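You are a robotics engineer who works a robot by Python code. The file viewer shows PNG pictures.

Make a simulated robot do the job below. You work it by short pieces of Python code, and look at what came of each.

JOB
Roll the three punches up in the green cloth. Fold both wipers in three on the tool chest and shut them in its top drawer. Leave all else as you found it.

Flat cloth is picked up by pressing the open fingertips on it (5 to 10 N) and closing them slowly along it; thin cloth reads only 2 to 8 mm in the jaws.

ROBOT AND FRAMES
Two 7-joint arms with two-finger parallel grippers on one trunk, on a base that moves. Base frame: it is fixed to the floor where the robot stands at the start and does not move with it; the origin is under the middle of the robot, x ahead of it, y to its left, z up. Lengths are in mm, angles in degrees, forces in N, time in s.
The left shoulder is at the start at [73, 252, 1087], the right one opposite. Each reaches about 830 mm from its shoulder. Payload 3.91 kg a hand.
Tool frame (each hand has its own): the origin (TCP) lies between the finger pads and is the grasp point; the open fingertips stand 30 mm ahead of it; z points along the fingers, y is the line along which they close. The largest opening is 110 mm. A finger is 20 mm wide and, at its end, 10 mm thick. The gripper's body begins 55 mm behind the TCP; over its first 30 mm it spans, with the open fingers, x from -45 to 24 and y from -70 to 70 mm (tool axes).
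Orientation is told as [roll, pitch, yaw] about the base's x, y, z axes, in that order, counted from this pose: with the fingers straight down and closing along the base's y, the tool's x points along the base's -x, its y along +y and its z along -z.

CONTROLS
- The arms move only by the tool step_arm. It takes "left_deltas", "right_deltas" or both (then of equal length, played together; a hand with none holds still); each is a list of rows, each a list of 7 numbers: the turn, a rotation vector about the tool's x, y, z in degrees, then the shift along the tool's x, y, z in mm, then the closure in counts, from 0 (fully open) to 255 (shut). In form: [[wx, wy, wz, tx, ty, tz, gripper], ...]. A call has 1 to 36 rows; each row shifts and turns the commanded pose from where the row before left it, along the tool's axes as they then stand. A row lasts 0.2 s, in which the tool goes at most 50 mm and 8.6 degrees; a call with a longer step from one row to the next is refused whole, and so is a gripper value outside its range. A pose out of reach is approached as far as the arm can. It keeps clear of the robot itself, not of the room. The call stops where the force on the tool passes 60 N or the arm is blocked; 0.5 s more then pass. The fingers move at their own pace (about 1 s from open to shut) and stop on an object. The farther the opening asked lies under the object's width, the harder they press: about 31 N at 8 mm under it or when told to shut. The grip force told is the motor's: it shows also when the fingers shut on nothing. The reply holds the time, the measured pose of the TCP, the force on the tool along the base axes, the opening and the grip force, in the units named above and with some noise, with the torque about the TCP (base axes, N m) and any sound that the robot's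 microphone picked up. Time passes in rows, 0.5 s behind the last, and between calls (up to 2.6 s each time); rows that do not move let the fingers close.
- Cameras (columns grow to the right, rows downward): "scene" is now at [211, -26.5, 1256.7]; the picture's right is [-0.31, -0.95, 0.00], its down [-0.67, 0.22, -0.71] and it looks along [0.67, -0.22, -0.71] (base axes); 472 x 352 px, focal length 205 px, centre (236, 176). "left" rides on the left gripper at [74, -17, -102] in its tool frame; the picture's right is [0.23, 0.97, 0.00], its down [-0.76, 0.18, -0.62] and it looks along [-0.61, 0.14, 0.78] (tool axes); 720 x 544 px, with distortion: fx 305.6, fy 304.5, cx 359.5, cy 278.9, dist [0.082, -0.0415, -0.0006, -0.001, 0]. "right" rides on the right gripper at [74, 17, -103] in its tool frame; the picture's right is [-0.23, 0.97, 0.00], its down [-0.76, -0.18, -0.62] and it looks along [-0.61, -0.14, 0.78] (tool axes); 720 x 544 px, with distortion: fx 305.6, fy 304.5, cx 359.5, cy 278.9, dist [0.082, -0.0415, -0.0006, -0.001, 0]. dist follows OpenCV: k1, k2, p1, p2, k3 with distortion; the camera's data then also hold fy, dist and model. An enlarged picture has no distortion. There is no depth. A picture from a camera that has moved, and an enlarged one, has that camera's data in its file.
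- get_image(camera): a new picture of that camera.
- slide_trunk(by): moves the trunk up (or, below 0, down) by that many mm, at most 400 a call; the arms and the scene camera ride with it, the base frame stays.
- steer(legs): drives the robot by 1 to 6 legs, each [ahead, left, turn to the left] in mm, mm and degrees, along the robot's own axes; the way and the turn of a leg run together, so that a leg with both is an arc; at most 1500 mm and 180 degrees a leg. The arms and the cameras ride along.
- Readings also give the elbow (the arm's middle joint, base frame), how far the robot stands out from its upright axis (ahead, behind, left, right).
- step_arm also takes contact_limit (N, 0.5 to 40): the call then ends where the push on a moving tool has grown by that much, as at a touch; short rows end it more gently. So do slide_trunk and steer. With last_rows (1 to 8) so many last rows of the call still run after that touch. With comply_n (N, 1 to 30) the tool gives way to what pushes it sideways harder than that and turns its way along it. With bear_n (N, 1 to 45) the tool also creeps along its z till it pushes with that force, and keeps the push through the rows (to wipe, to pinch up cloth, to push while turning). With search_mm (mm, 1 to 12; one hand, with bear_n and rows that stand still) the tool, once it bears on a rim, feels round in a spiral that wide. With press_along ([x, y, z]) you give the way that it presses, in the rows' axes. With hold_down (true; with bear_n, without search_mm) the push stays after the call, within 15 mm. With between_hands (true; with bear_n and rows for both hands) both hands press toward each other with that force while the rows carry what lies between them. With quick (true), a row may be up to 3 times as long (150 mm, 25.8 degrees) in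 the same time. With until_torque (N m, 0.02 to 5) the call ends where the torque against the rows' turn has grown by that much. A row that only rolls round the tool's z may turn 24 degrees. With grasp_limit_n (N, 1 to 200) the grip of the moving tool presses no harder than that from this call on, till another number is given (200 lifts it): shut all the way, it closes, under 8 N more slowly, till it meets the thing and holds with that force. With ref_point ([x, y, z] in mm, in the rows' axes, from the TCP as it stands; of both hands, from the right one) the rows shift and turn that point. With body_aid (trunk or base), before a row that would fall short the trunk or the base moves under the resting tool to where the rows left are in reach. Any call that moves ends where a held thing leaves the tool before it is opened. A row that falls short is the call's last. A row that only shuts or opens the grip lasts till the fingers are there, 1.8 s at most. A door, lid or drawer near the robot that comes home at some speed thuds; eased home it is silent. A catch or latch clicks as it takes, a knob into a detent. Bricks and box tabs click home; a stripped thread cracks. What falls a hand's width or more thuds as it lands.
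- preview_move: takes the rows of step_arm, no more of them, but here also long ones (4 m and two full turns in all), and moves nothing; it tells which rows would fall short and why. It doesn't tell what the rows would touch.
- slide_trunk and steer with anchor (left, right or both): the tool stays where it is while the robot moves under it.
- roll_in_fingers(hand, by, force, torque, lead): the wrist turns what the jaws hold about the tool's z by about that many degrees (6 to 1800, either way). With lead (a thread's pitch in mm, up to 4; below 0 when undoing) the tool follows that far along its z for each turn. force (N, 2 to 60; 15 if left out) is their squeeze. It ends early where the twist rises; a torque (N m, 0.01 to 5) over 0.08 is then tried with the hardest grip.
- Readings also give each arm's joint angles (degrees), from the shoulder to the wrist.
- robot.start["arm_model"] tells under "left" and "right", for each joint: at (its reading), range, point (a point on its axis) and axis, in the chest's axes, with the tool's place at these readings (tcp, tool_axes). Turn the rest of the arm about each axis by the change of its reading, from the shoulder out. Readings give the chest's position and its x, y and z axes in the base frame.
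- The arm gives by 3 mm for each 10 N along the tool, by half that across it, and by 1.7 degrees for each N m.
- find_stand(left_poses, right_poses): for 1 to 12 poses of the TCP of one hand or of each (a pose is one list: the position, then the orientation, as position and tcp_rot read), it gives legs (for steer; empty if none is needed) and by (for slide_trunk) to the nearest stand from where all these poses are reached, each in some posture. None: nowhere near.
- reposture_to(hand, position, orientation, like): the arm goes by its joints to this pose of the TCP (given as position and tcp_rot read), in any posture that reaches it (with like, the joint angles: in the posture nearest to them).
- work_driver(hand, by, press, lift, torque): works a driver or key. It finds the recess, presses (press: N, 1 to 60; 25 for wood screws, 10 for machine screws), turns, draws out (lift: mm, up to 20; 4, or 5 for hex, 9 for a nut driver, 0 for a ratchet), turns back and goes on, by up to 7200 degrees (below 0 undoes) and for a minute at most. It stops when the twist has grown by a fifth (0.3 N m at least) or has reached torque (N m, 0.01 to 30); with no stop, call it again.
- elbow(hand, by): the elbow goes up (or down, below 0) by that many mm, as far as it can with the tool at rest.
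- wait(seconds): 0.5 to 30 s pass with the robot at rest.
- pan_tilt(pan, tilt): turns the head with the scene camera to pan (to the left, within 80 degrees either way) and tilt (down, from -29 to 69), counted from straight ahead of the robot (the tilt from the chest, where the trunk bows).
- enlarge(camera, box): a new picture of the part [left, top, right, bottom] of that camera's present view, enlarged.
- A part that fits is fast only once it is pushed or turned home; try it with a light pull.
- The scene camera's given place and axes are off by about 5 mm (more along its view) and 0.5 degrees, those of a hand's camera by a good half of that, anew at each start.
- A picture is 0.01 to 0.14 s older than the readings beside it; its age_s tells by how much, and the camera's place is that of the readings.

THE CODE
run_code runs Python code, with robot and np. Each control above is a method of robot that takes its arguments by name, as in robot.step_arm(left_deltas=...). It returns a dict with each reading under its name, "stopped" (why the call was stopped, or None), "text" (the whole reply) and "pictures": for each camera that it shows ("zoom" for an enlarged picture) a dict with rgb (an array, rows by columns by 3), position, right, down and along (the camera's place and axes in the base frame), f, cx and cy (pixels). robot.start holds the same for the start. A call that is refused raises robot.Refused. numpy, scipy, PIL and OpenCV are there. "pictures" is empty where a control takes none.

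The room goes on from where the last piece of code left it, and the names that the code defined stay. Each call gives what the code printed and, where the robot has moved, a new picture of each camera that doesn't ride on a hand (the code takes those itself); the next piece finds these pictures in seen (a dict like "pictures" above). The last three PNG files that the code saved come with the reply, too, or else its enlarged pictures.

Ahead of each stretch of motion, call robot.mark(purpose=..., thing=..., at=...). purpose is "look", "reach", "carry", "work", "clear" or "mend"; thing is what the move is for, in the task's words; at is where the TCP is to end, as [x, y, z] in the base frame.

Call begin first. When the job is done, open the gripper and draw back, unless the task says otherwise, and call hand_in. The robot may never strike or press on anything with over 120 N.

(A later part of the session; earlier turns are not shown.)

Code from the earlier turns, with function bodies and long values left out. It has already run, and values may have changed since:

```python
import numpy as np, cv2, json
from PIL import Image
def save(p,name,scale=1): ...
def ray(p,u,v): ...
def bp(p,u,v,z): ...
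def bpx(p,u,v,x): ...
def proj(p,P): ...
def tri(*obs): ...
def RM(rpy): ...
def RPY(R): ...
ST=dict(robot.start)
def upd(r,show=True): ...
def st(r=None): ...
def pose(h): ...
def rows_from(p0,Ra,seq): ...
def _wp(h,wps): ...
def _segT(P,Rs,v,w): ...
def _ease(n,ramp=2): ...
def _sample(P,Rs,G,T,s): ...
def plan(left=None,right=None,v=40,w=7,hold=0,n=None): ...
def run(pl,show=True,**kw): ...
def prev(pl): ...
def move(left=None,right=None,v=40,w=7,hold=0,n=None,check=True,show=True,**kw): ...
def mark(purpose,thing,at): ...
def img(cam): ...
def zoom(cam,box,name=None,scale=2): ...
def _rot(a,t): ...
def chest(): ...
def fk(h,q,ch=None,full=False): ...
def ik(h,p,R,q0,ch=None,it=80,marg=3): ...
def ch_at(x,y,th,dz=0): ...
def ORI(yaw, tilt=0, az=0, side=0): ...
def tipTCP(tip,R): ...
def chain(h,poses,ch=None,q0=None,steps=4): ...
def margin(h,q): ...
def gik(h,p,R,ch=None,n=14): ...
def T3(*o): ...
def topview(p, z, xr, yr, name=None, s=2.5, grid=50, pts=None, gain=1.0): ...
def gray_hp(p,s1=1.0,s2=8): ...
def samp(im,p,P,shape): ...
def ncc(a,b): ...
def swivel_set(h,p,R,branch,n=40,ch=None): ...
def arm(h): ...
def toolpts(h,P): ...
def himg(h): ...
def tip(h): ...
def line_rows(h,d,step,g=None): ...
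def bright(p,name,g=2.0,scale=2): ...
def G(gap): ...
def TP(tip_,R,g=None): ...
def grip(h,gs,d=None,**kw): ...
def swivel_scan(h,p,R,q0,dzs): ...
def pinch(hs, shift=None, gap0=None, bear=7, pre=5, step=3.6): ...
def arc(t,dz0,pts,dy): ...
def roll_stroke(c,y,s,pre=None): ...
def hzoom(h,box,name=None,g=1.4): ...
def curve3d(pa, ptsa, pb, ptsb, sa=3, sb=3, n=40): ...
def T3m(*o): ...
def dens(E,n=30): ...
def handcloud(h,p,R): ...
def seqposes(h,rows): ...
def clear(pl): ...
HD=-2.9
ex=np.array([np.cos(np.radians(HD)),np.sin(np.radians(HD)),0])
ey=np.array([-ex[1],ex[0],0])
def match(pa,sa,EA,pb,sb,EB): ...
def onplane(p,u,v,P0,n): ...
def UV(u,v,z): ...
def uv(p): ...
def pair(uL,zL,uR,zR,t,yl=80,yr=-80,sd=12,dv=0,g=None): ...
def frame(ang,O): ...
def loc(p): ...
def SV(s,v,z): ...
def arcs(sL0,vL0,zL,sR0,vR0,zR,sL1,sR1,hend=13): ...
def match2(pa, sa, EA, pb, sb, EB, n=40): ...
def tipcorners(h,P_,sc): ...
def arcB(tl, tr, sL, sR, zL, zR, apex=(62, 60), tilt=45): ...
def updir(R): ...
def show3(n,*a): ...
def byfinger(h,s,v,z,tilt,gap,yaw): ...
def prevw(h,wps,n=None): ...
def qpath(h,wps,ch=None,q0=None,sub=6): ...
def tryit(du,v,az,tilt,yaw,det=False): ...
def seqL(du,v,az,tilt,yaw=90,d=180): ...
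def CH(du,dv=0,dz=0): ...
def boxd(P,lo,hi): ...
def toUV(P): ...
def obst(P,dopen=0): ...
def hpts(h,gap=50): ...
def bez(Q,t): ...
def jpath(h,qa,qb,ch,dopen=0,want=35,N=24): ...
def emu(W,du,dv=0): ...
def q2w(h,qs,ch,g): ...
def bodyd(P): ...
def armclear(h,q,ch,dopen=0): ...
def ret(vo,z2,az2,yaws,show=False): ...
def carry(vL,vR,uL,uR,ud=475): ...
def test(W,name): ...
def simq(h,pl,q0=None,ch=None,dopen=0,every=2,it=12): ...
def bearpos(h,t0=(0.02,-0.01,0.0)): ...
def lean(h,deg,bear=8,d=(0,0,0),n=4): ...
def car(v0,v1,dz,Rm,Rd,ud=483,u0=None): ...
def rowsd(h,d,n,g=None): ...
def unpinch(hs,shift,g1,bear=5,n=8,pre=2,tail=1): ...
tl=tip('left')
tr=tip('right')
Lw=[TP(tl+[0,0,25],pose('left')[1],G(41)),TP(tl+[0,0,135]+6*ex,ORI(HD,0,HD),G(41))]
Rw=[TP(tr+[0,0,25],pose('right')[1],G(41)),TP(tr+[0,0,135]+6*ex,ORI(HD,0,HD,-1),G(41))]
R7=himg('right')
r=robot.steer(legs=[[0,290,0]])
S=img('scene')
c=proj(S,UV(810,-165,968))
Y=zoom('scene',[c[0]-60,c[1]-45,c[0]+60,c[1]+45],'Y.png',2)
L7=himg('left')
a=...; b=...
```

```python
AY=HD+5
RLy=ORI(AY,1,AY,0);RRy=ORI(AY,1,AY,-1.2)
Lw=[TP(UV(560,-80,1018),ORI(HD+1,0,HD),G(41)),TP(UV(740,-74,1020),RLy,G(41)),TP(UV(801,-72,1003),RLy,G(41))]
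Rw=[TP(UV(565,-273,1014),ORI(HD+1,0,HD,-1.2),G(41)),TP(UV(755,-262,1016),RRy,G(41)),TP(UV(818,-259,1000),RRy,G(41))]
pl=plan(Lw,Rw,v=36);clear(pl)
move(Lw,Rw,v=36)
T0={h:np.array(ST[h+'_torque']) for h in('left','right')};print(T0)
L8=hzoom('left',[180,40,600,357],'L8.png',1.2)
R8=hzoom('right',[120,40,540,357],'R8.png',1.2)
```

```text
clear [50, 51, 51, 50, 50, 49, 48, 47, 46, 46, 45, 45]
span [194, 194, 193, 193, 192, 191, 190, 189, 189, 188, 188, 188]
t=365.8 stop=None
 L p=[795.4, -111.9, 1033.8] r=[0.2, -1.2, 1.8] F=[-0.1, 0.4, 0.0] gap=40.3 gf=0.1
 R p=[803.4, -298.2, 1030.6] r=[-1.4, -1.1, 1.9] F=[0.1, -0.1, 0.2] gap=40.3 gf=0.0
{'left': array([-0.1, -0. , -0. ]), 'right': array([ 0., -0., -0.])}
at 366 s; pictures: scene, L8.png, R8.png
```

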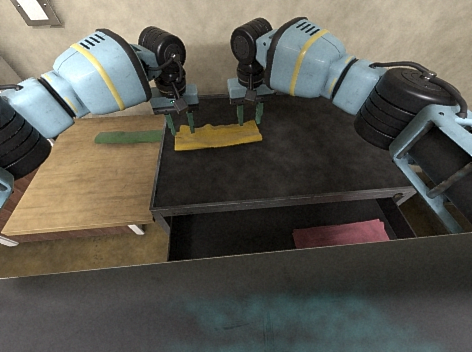

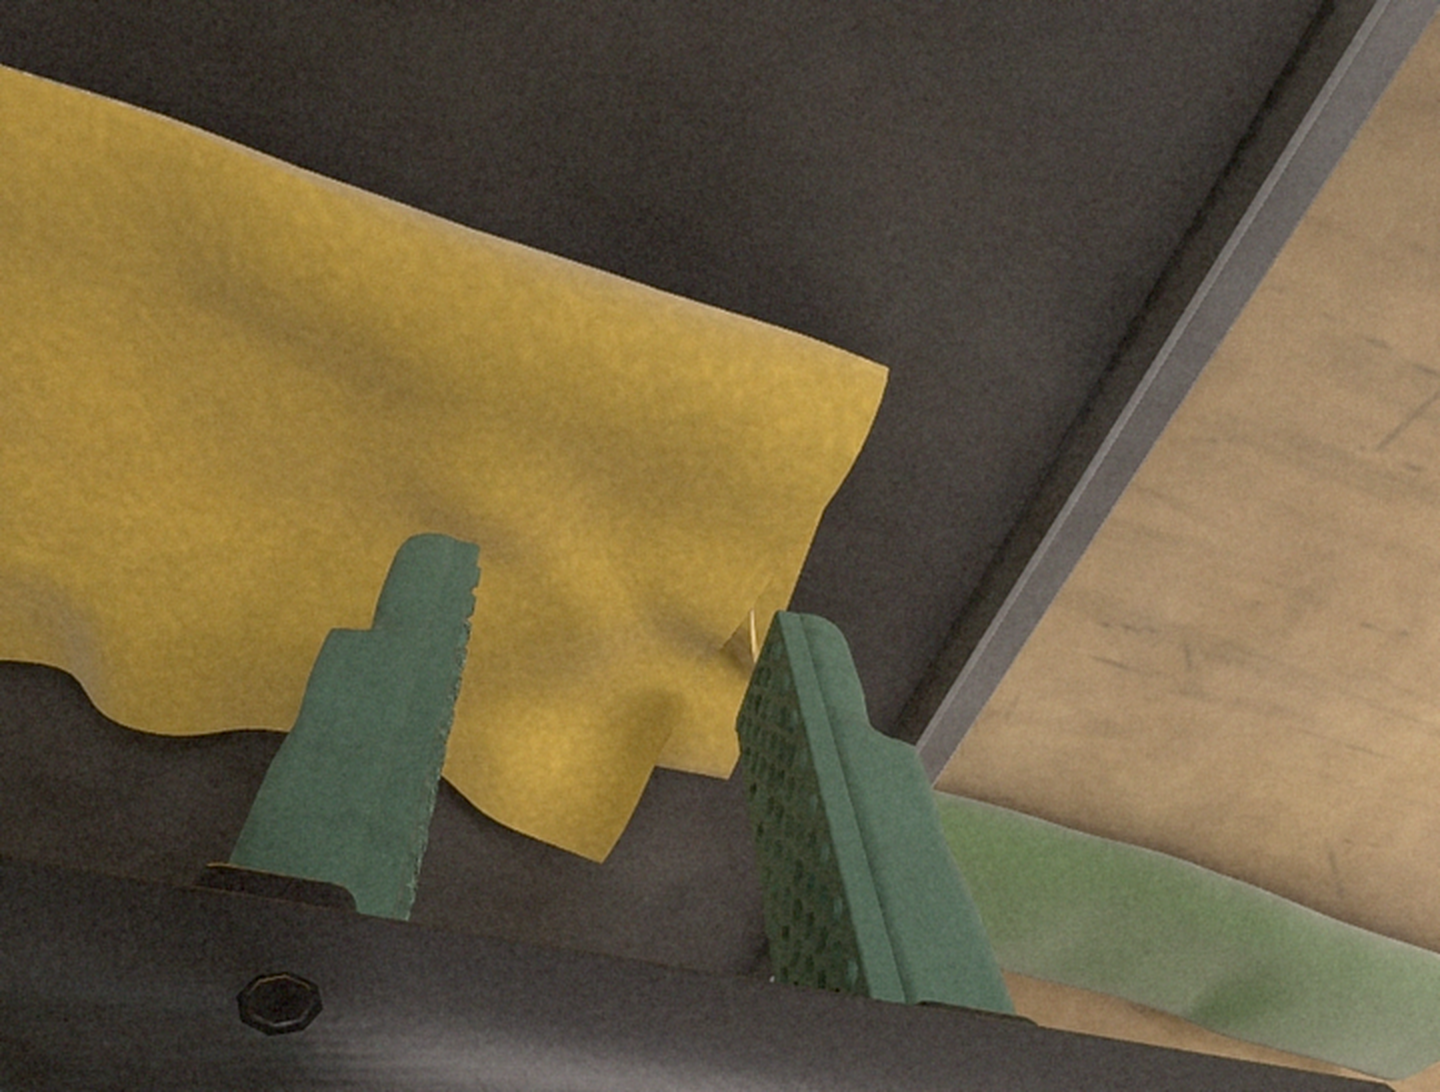

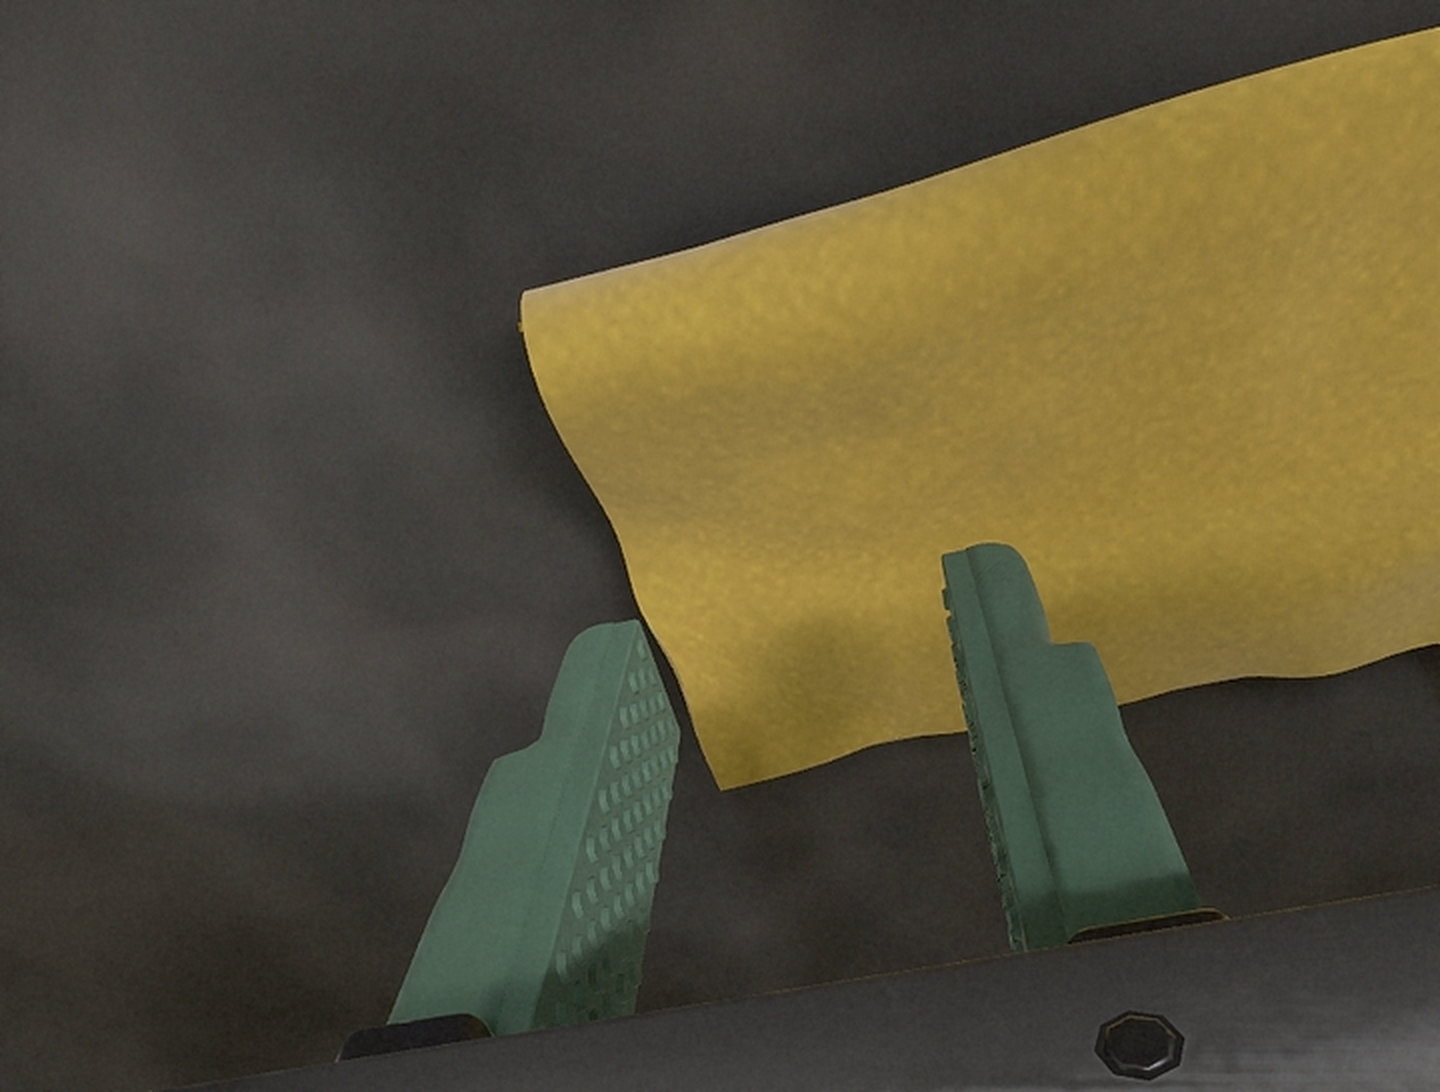

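```python
np.set_printoptions(precision=2,suppress=True)
for n,(u,v),z in [('near',(888,369),972),('side',(820,515),972),('topedge',(770,580),971),('topedge2',(700,680),971),('far',(729,778),969),('hem',(602,862),980),('near2',(400,205),972),('bump',(752,630),972)]:
    print('L',n,uv(bp(L8,u/2,v/2,z)))
for n,(u,v),z in [('near',(523,292),968),('mid',(615,530),967),('mid2',(640,610),968),('hem',(721,790),980),('near2',(1000,157),968),('hem2',(1200,683),972)]:
    print('R',n,uv(bp(R8,u/2,v/2,z)))
print(T0)
```

```text
L near [762.5 -41.9 972. ]
L side [786.1 -41.8 972. ]
L topedge [799.5 -44.6 971. ]
L topedge2 [821.5 -48.8 971. ]
L far [841.9 -34.9 969. ]
L hem [860.9 -54.6 980. ]
L near2 [ 763.4 -113.6  972. ]
L bump [808.7 -44.1 972. ]
R near [ 774.6 -292.4  968. ]
R mid [ 811.6 -288.8  967. ]
R mid2 [ 825.9 -287.9  968. ]
R hem [ 857. -279.  980.]
R near2 [ 767.6 -225.5  968. ]
R hem2 [ 850.7 -193.8  972. ]
{'left': array([-0.07, -0.01, -0.01]), 'right': array([ 0.  , -0.01, -0.01])}
at 366 s; pictures: none, as the robot has not moved
```

```python
eyY=np.array([-np.sin(np.radians(AY)),np.cos(np.radians(AY)),0])
tL=UV(801,-75,971);tR=UV(816,-257,966)
Lw=[TP(tL,RLy,G(41))];Rw=[TP(tR,RRy,G(41))]
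print(prev(plan(Lw+[TP(tL-15*eyY-[0,0,4],RLy)],Rw+[TP(tR+15*eyY-[0,0,4],RRy)],v=12)))
move(Lw,Rw,v=12,show=False)
r=run({'left_deltas':rowsd('left',[0,0,0],5),'right_deltas':rowsd('right',[0,0,0],5)},bear_n=9)
for h in('left','right'): print(h,uv(tip(h)),bearpos(h,T0[h]))
```

```text
every row is in reach
t=368.5 stop=None
 L p=[796.1, -115.4, 997.7] r=[0.1, -1.1, 2.3] F=[0.4, 1.3, 11.8] gap=40.3 gf=0.1
 R p=[800.5, -297.3, 991.5] r=[-0.9, -1.4, 2.3] F=[1.3, -1.3, 9.9] gap=40.3 gf=0.1
left [801.5 -74.9 967.7] (array([0.11, 0.75, 7.43]), array([ 0.26, -0.08,  0.  ]), np.float64(32.4))
right [ 815.3 -256.8  961.5] (array([ 0.54, -0.71,  7.21]), array([-0.01,  0.  ,  0.01]), np.float64(1.5))
at 369 s; pictures: scene
```

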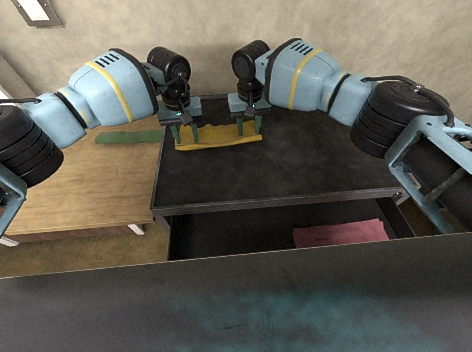

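```python
def bearpos(h,t0=None):
    t0=T0[h] if t0 is None else t0
    F=np.array(ST[h+'_ft_force']);T=np.array(ST[h+'_torque'])-t0
    return F,T,round(float(((T@ex)-0.03*(F@ey))/max(F[2],1)*1000),1)
r=lean('left',1.1,bear=9)
b=bearpos('left')[2]
if abs(b)<12:
    pinch(['left','right'],shift={'left':-14.5*eyY,'right':14.5*eyY},pre=1,bear=9,step=3.0)
    print(uv(tip('left')),uv(tip('right')))
L8=hzoom('left',[220,60,560,317],'L8.png',1.2)
R8=hzoom('right',[160,60,500,317],'R8.png',1.2)
Y=zoom('scene',[c[0]-60,c[1]-45,c[0]+60,c[1]+45],'Y.png',2)
```

```text
t=369.8 stop=None
 L p=[796.1, -115.9, 997.8] r=[0.9, -1.1, 2.3] F=[-0.6, 1.5, 7.4] gap=40.3 gf=0.1
 R p=[800.7, -297.3, 991.6] r=[-0.9, -1.1, 2.3] F=[0.5, -1.2, 7.5] gap=40.3 gf=0.0
load centre v (array([-0.6,  1.5,  7.4]), array([ 0.01, -0.03, -0.02]), -4.4)
t=373.5 stop=None
 L p=[796.7, -129.8, 998.2] r=[0.9, -1.3, 2.6] F=[-0.2, 2.4, 8.7] gap=7.0 gf=16.3
 R p=[800.2, -283.5, 991.9] r=[-1.2, -1.1, 2.2] F=[0.1, -2.1, 8.9] gap=8.3 gf=19.8
[802.9 -88.8 968.2] [ 814.1 -243.2  961.9]
at 373 s; pictures: scene, L8.png, R8.png, Y.png
```

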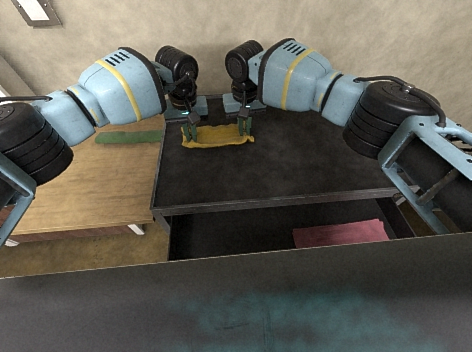

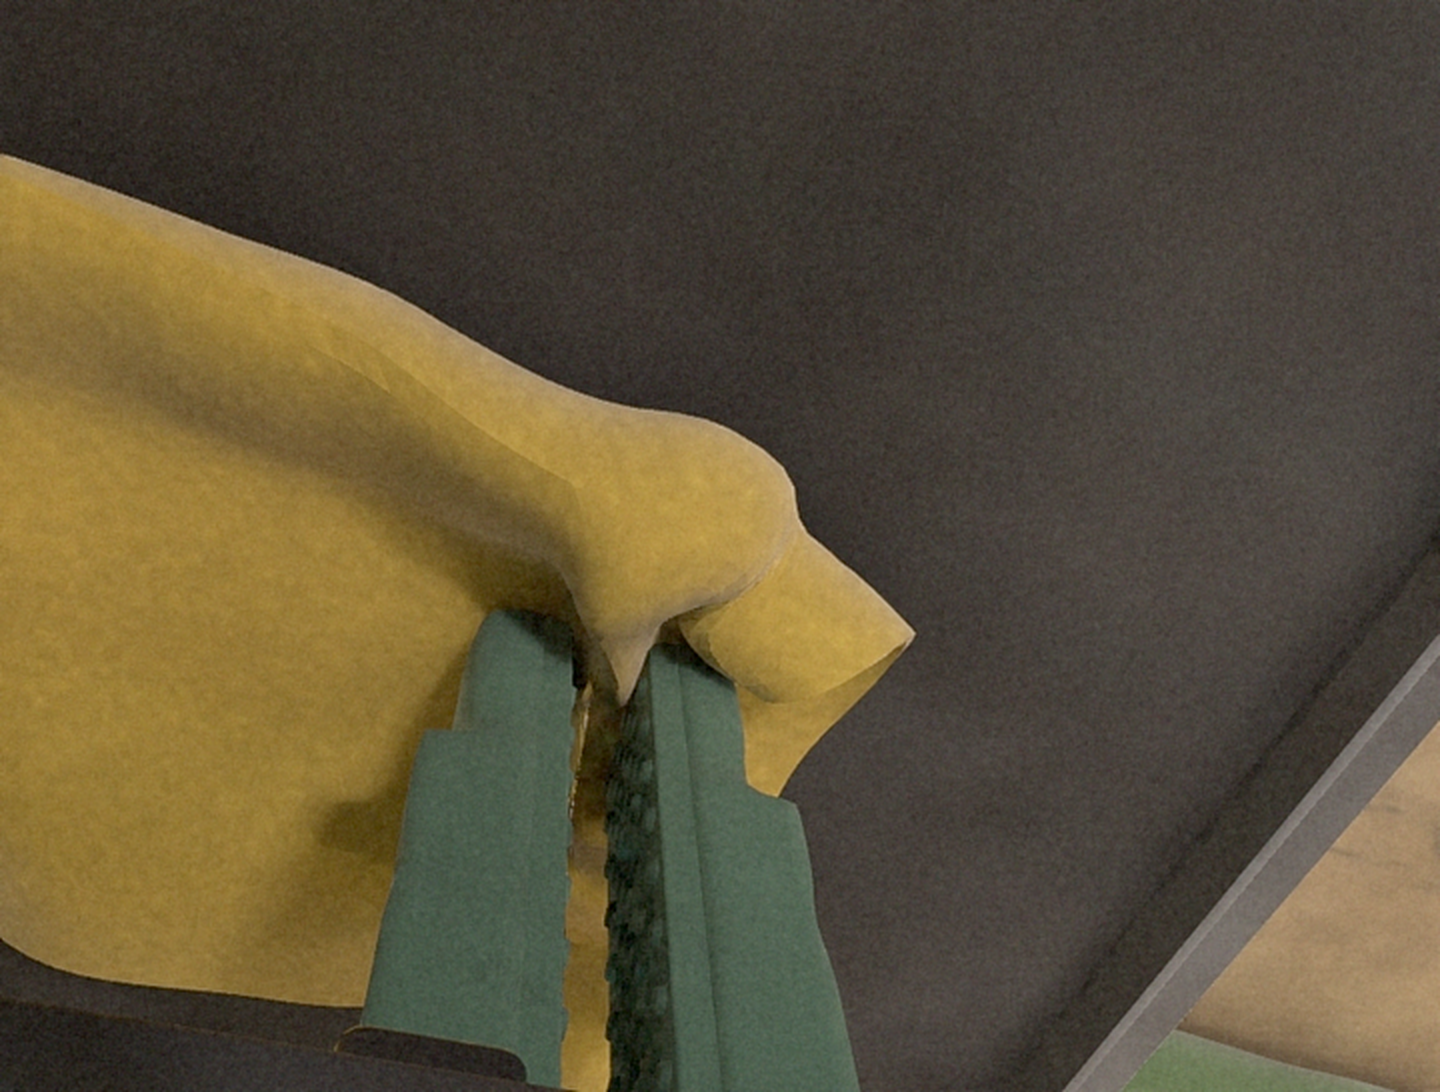

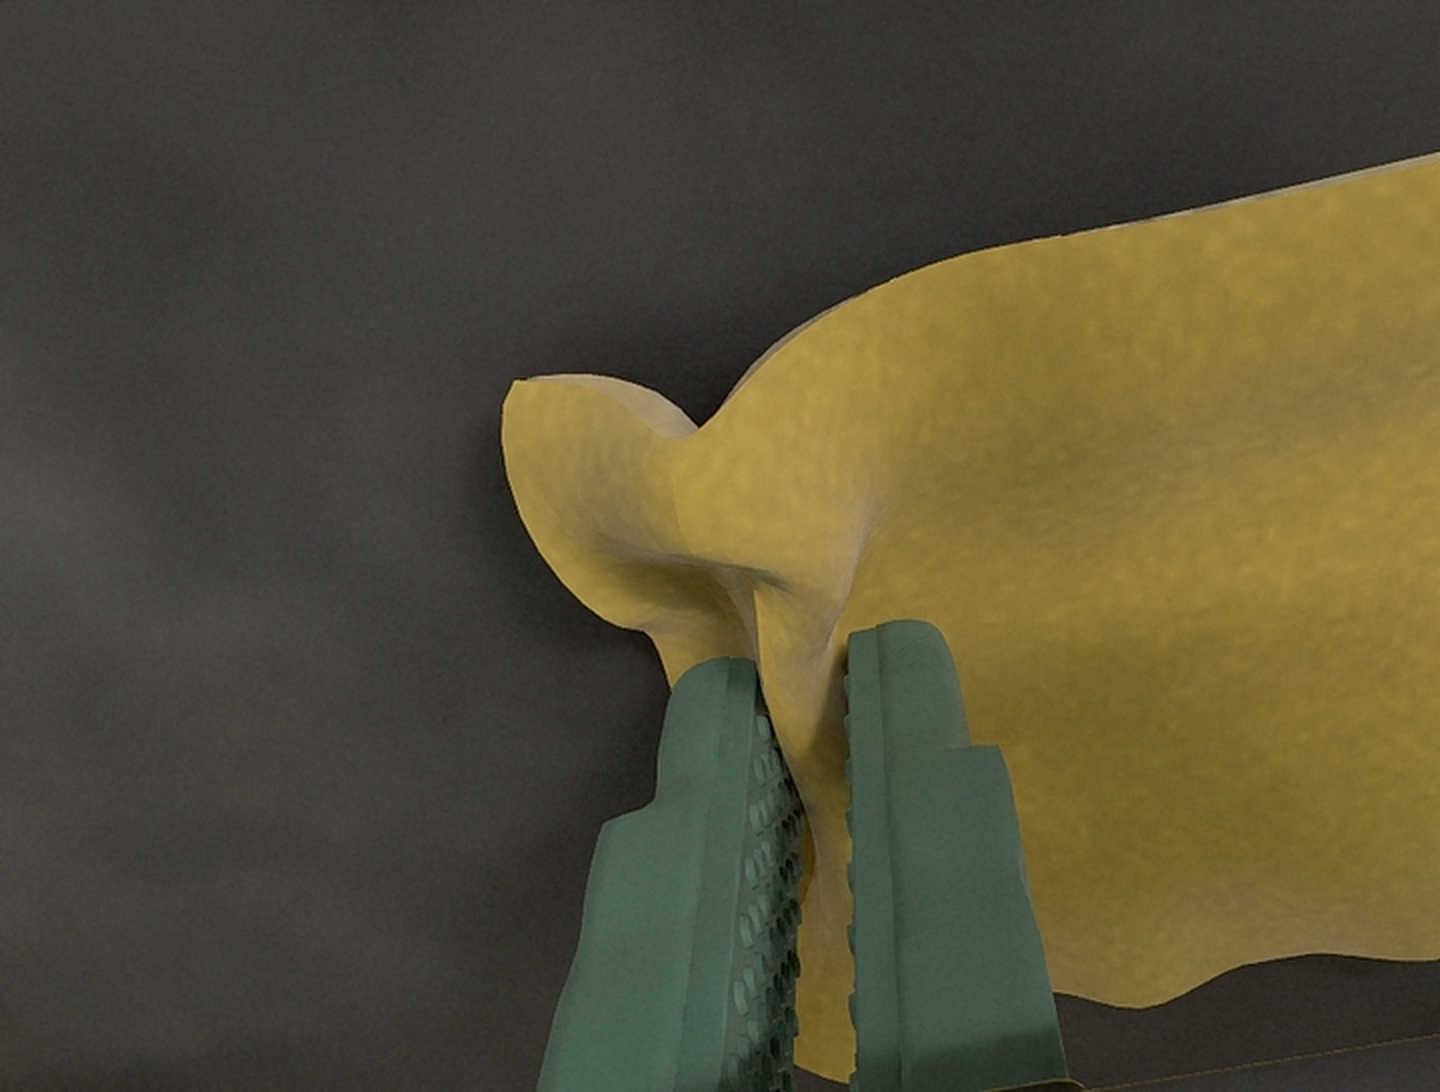

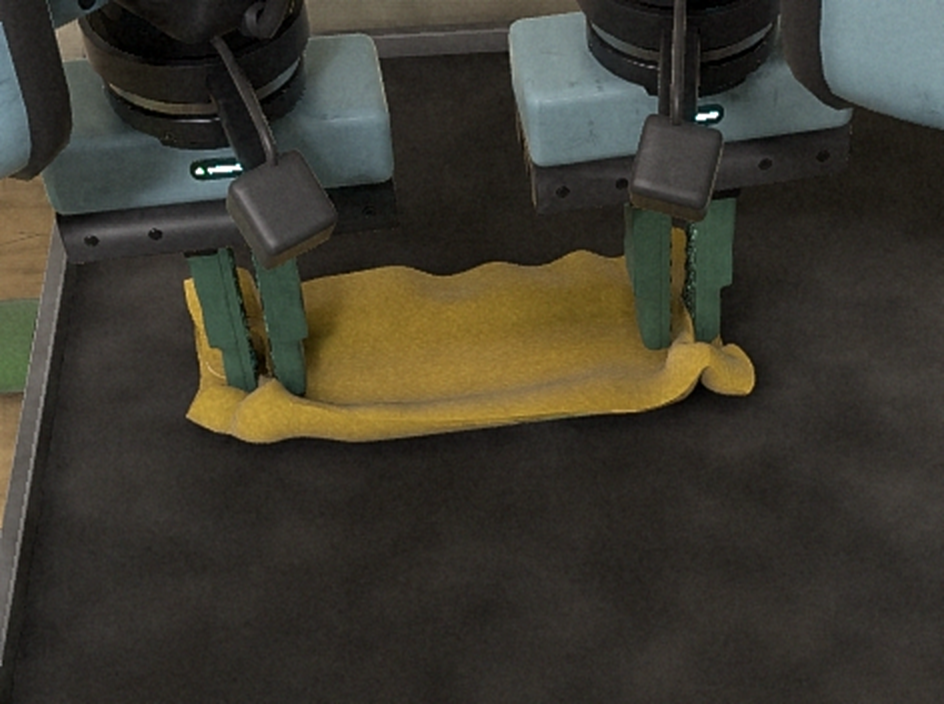

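```python
tl=tip('left');tr=tip('right');RL=pose('left')[1];RR=pose('right')[1]
RLc=ORI(HD+4,1,HD,-1.5);RRc=ORI(HD+4,1,HD,1.2)
Lw=[TP(tl+[0,0,20]-3*ex+0.5*ey,RL),TP(tl+[0,0,54]-25*ex+1*ey,RLc)]
Rw=[TP(tr+[0,0,21]-3*ex-0.5*ey,RR),TP(tr+[0,0,56]-27*ex-1*ey,RRc)]
pl=plan(Lw,Rw,v=11);clear(pl)
mark('carry','yellow wiper',UV(480,-110,888))
move(Lw,Rw,v=11)
L8=hzoom('left',[220,60,560,317],'L8.png',1.2)
R8=hzoom('right',[160,60,500,317],'R8.png',1.2)
Y=zoom('scene',[c[0]-60,c[1]-52,c[0]+60,c[1]+38],'Y.png',2)
```

```text
clear [11, 11, 12, 14, 17, 19, 21, 21]
span [155, 155, 156, 156, 156, 156, 157, 157]
t=376.2 stop=None
 L p=[772.6, -126.8, 1047.5] r=[-1.7, -0.7, 0.9] F=[-0.3, -0.9, -0.1] gap=3.6 gf=5.7
 R p=[773.8, -284.0, 1043.0] r=[1.3, -0.8, 1.5] F=[0.1, 0.8, -0.1] gap=7.8 gf=17.7
at 376 s; pictures: scene, L8.png, R8.png, Y.png
```

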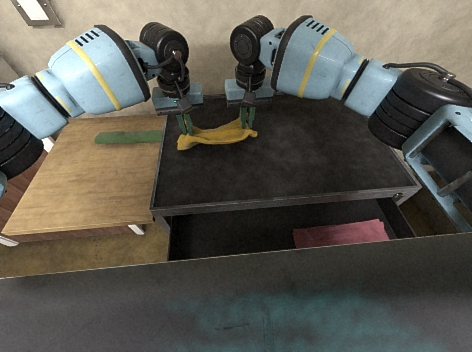

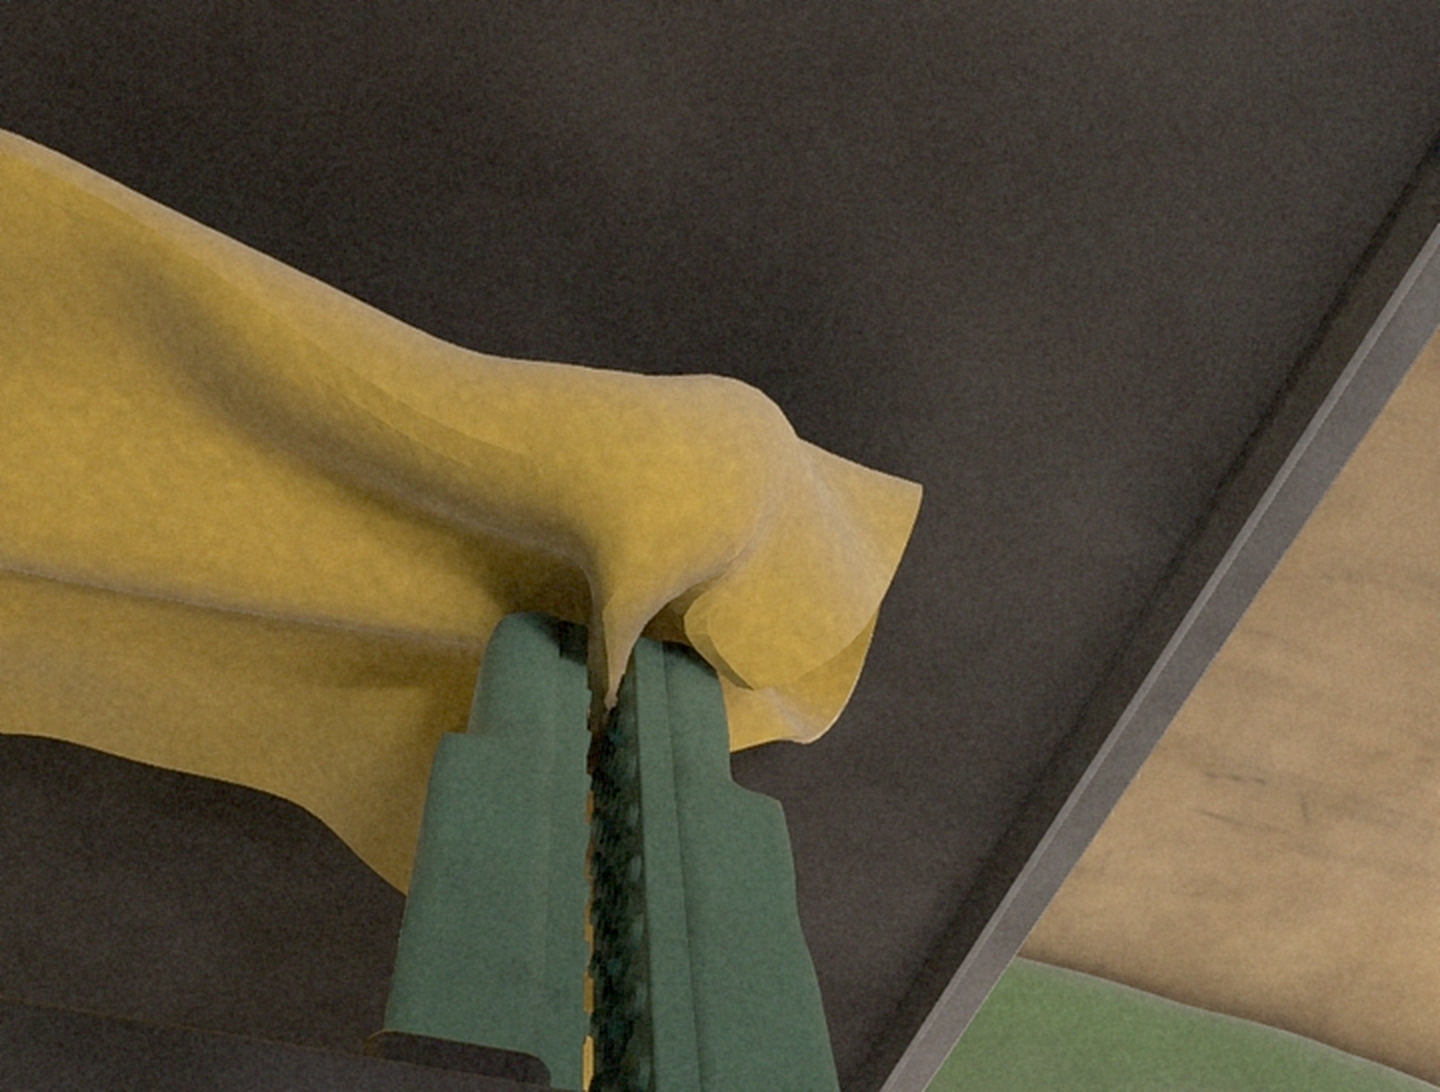

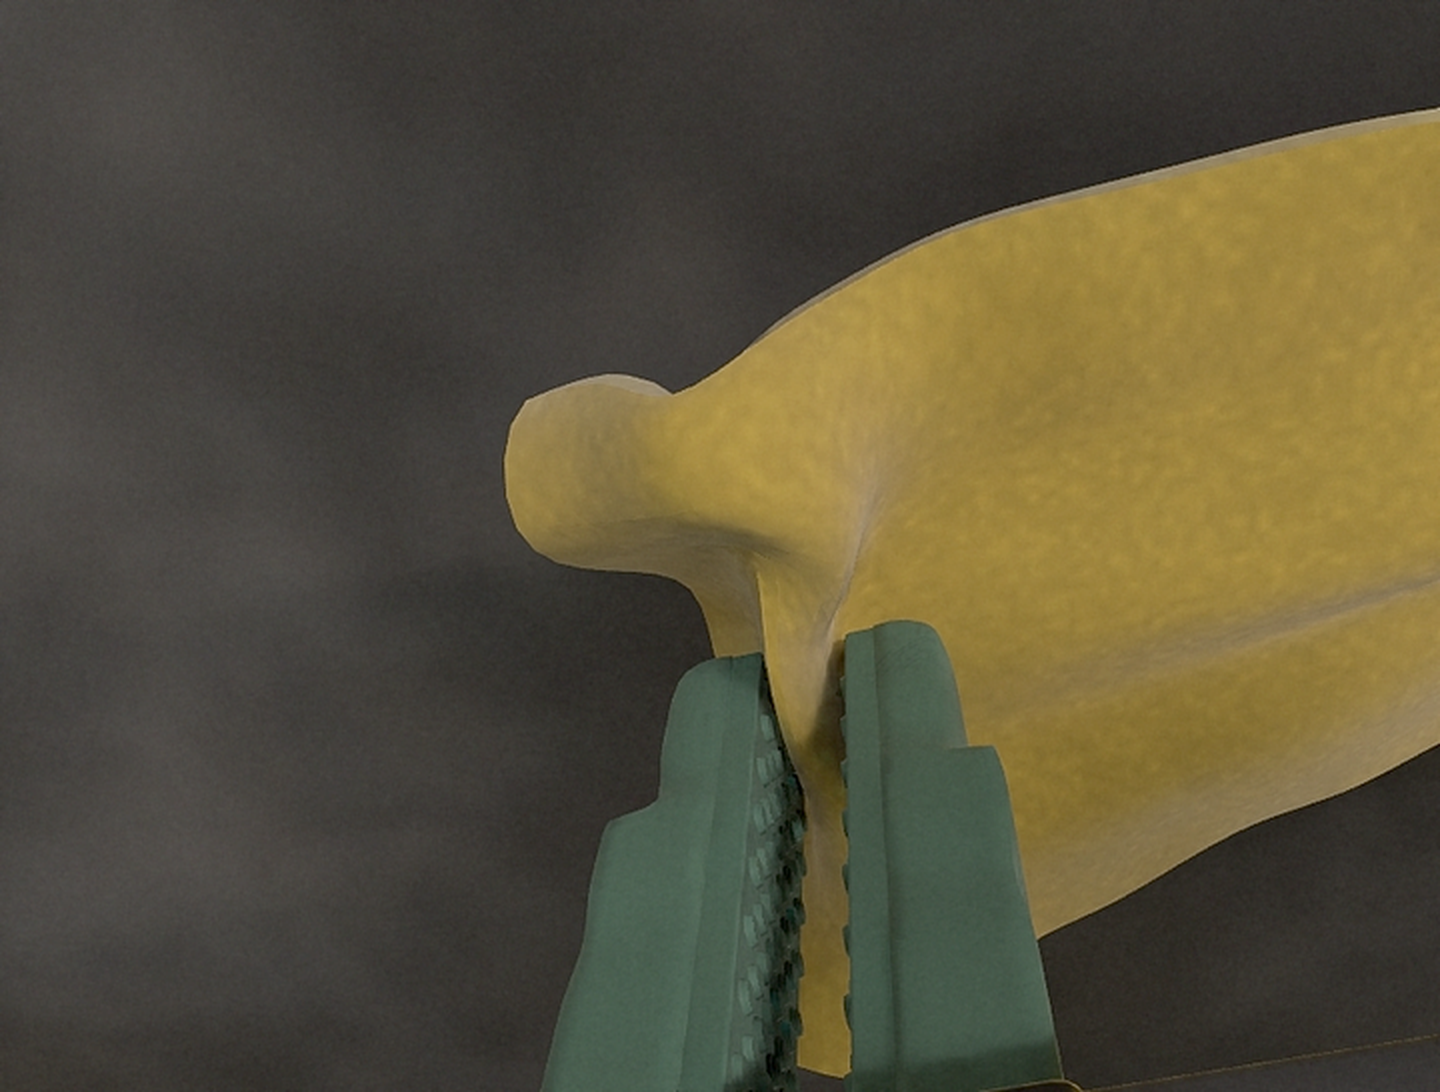

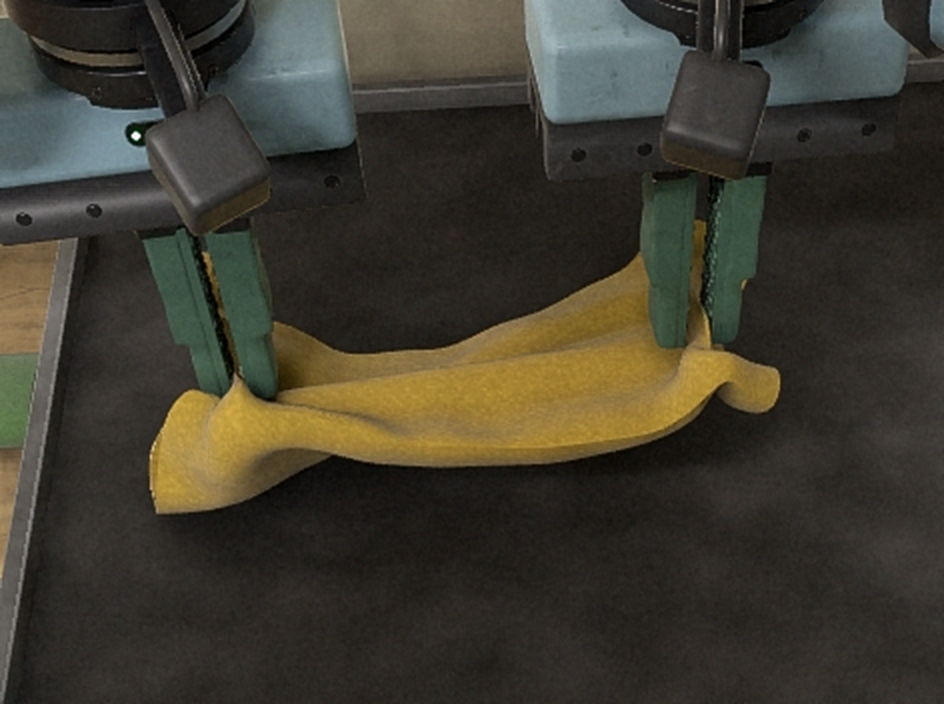

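```python
Y2=zoom('scene',[168,112,228,157],'Y2.png',2)
R7=himg('right');bright(R7,'R7.png',1.3)
L7=himg('left');bright(L7,'L7.png',1.3)
print(uv(tip('left')),uv(tip('right')))
print(T3m((L8,2,921,486),(Y,2,157,513)))
X=T3m((L8,2,921,486),(Y,2,157,513));print(uv(X[0]))
```

```text
[ 778.5  -88.4 1017.5] [ 787.5 -243.8 1013. ]
(array([752.9 , -86.05, 974.17]), [2.5, 2.5])
[756.3 -47.8 974.2]
at 376 s; pictures: Y2.png, R7.png, L7.png
```

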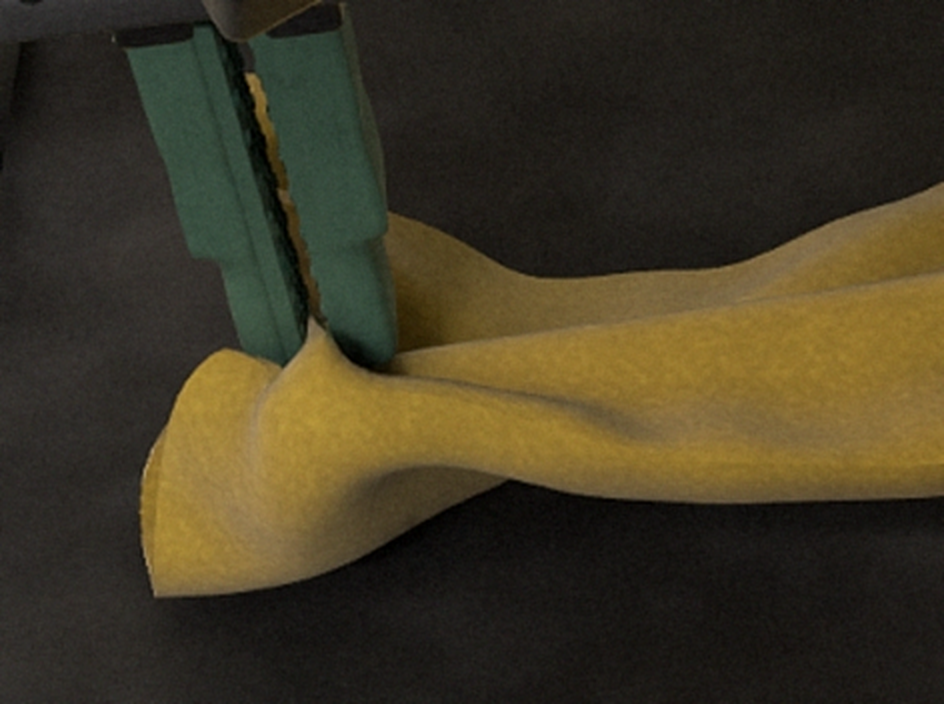

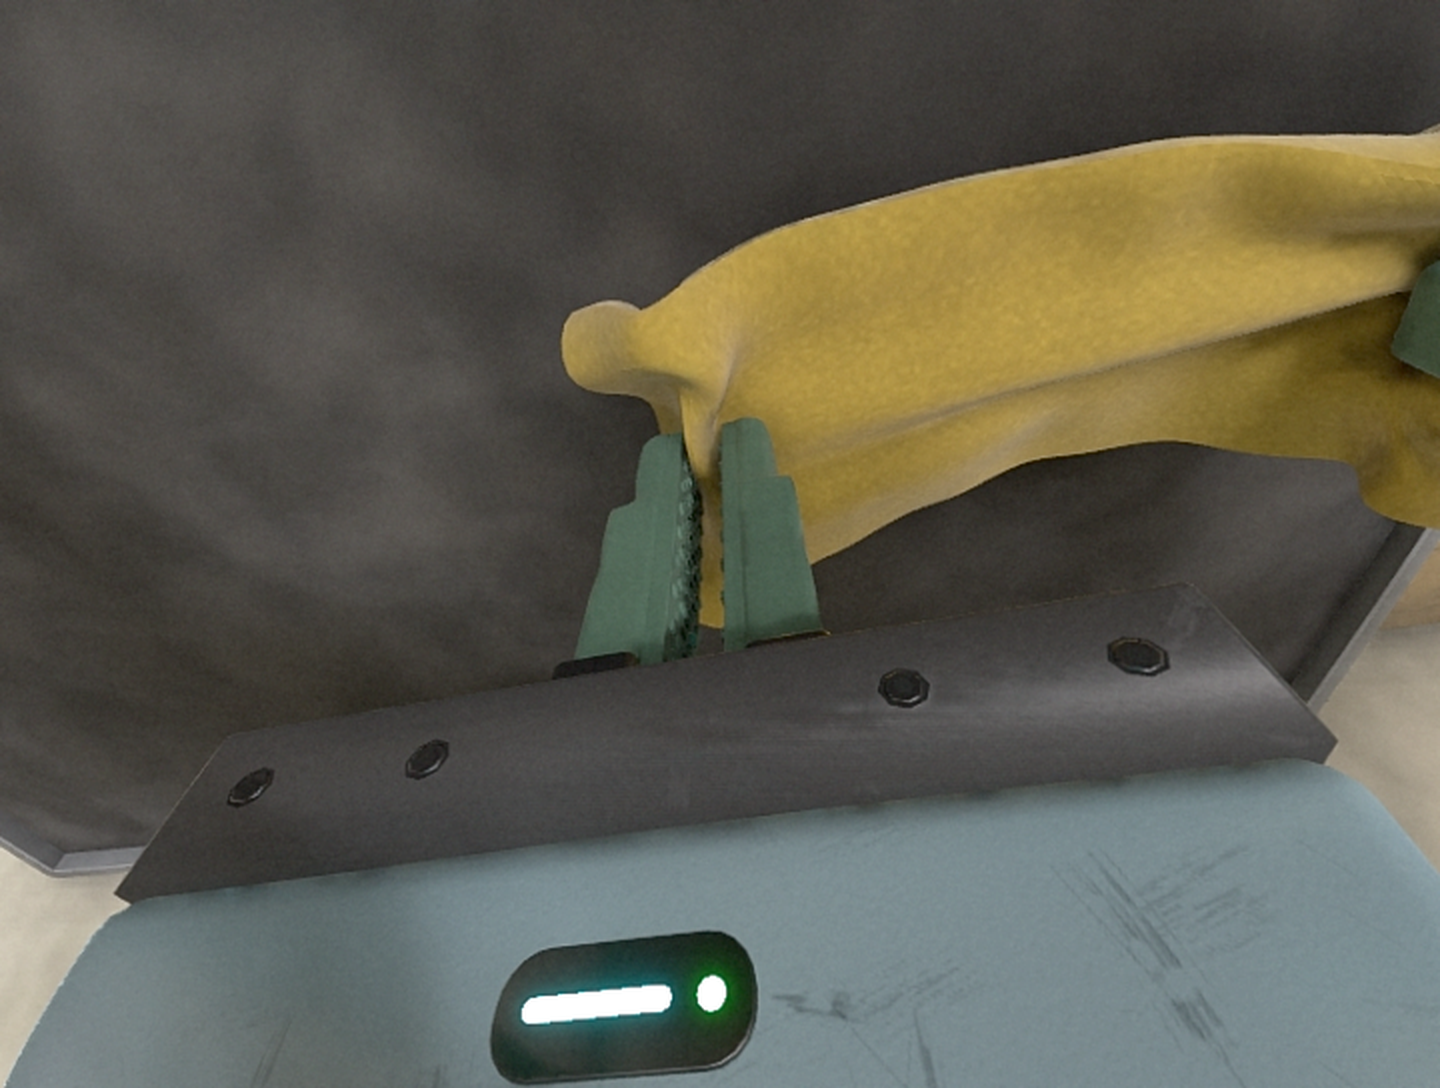

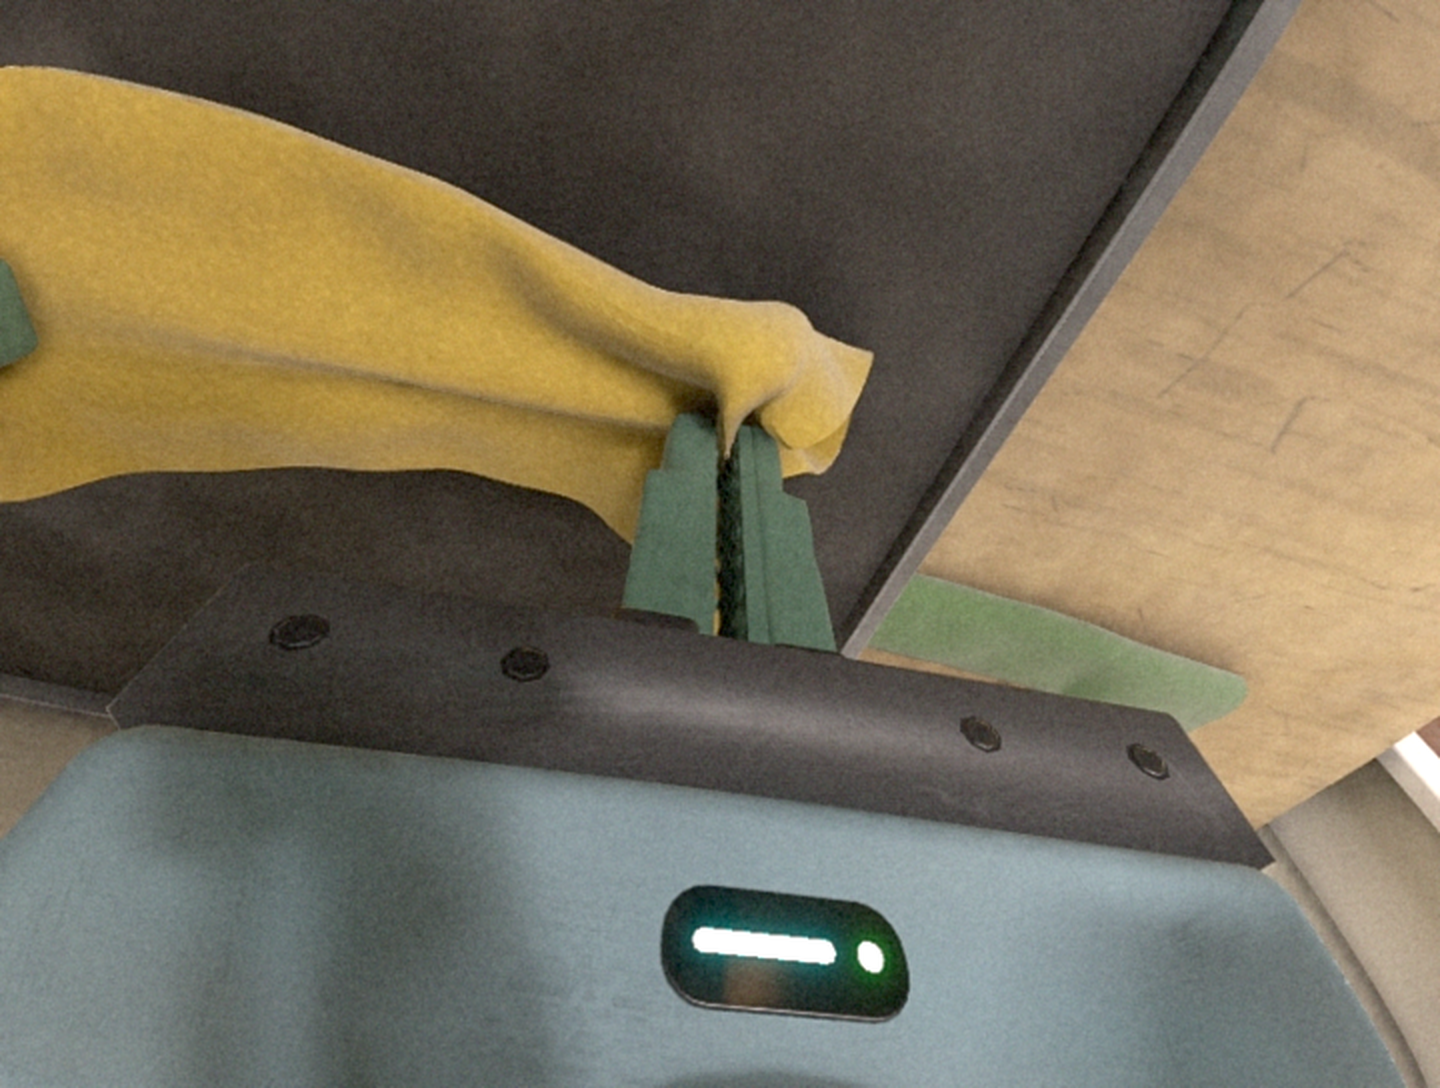

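```python
RL2=ORI(AY,1,AY,1.0);RR2=ORI(AY,1,AY,6)
Lw=[TP(tl+[0,0,26]-8*ex,ORI(AY,1,AY,0)),TP(tl+[0,0,3]+1*ex,RL2)]
Rw=[TP(tr+[0,0,27]-8*ex,ORI(AY,1,AY,4)),TP(tr+[0,0,5]+0*ex,RR2)]
pl=plan(Lw,Rw,v=11);clear(pl)
mark('mend','yellow wiper',Lw[-1][0])
move(Lw,Rw,v=11)
L8=hzoom('left',[220,60,560,317],'L8.png',1.2)
Y=zoom('scene',[c[0]-60,c[1]-45,c[0]+60,c[1]+45],'Y.png',2)
print(uv(tip('left')),uv(tip('right')))
```

```text
clear [20, 20, 21, 21, 21, 22, 23, 23]
span [156, 155, 155, 155, 155, 155, 155, 155]
t=378.6 stop=None
 L p=[796.5, -130.3, 1000.6] r=[0.9, -1.0, 2.2] F=[0.0, -0.5, 1.4] gap=3.6 gf=6.0
 R p=[800.3, -287.8, 996.3] r=[6.0, -1.4, 1.7] F=[0.1, 0.6, 0.6] gap=7.8 gf=17.6
[802.6 -89.3 970.6] [ 814.3 -243.8  966.5]
at 379 s; pictures: scene, L8.png, Y.png
```

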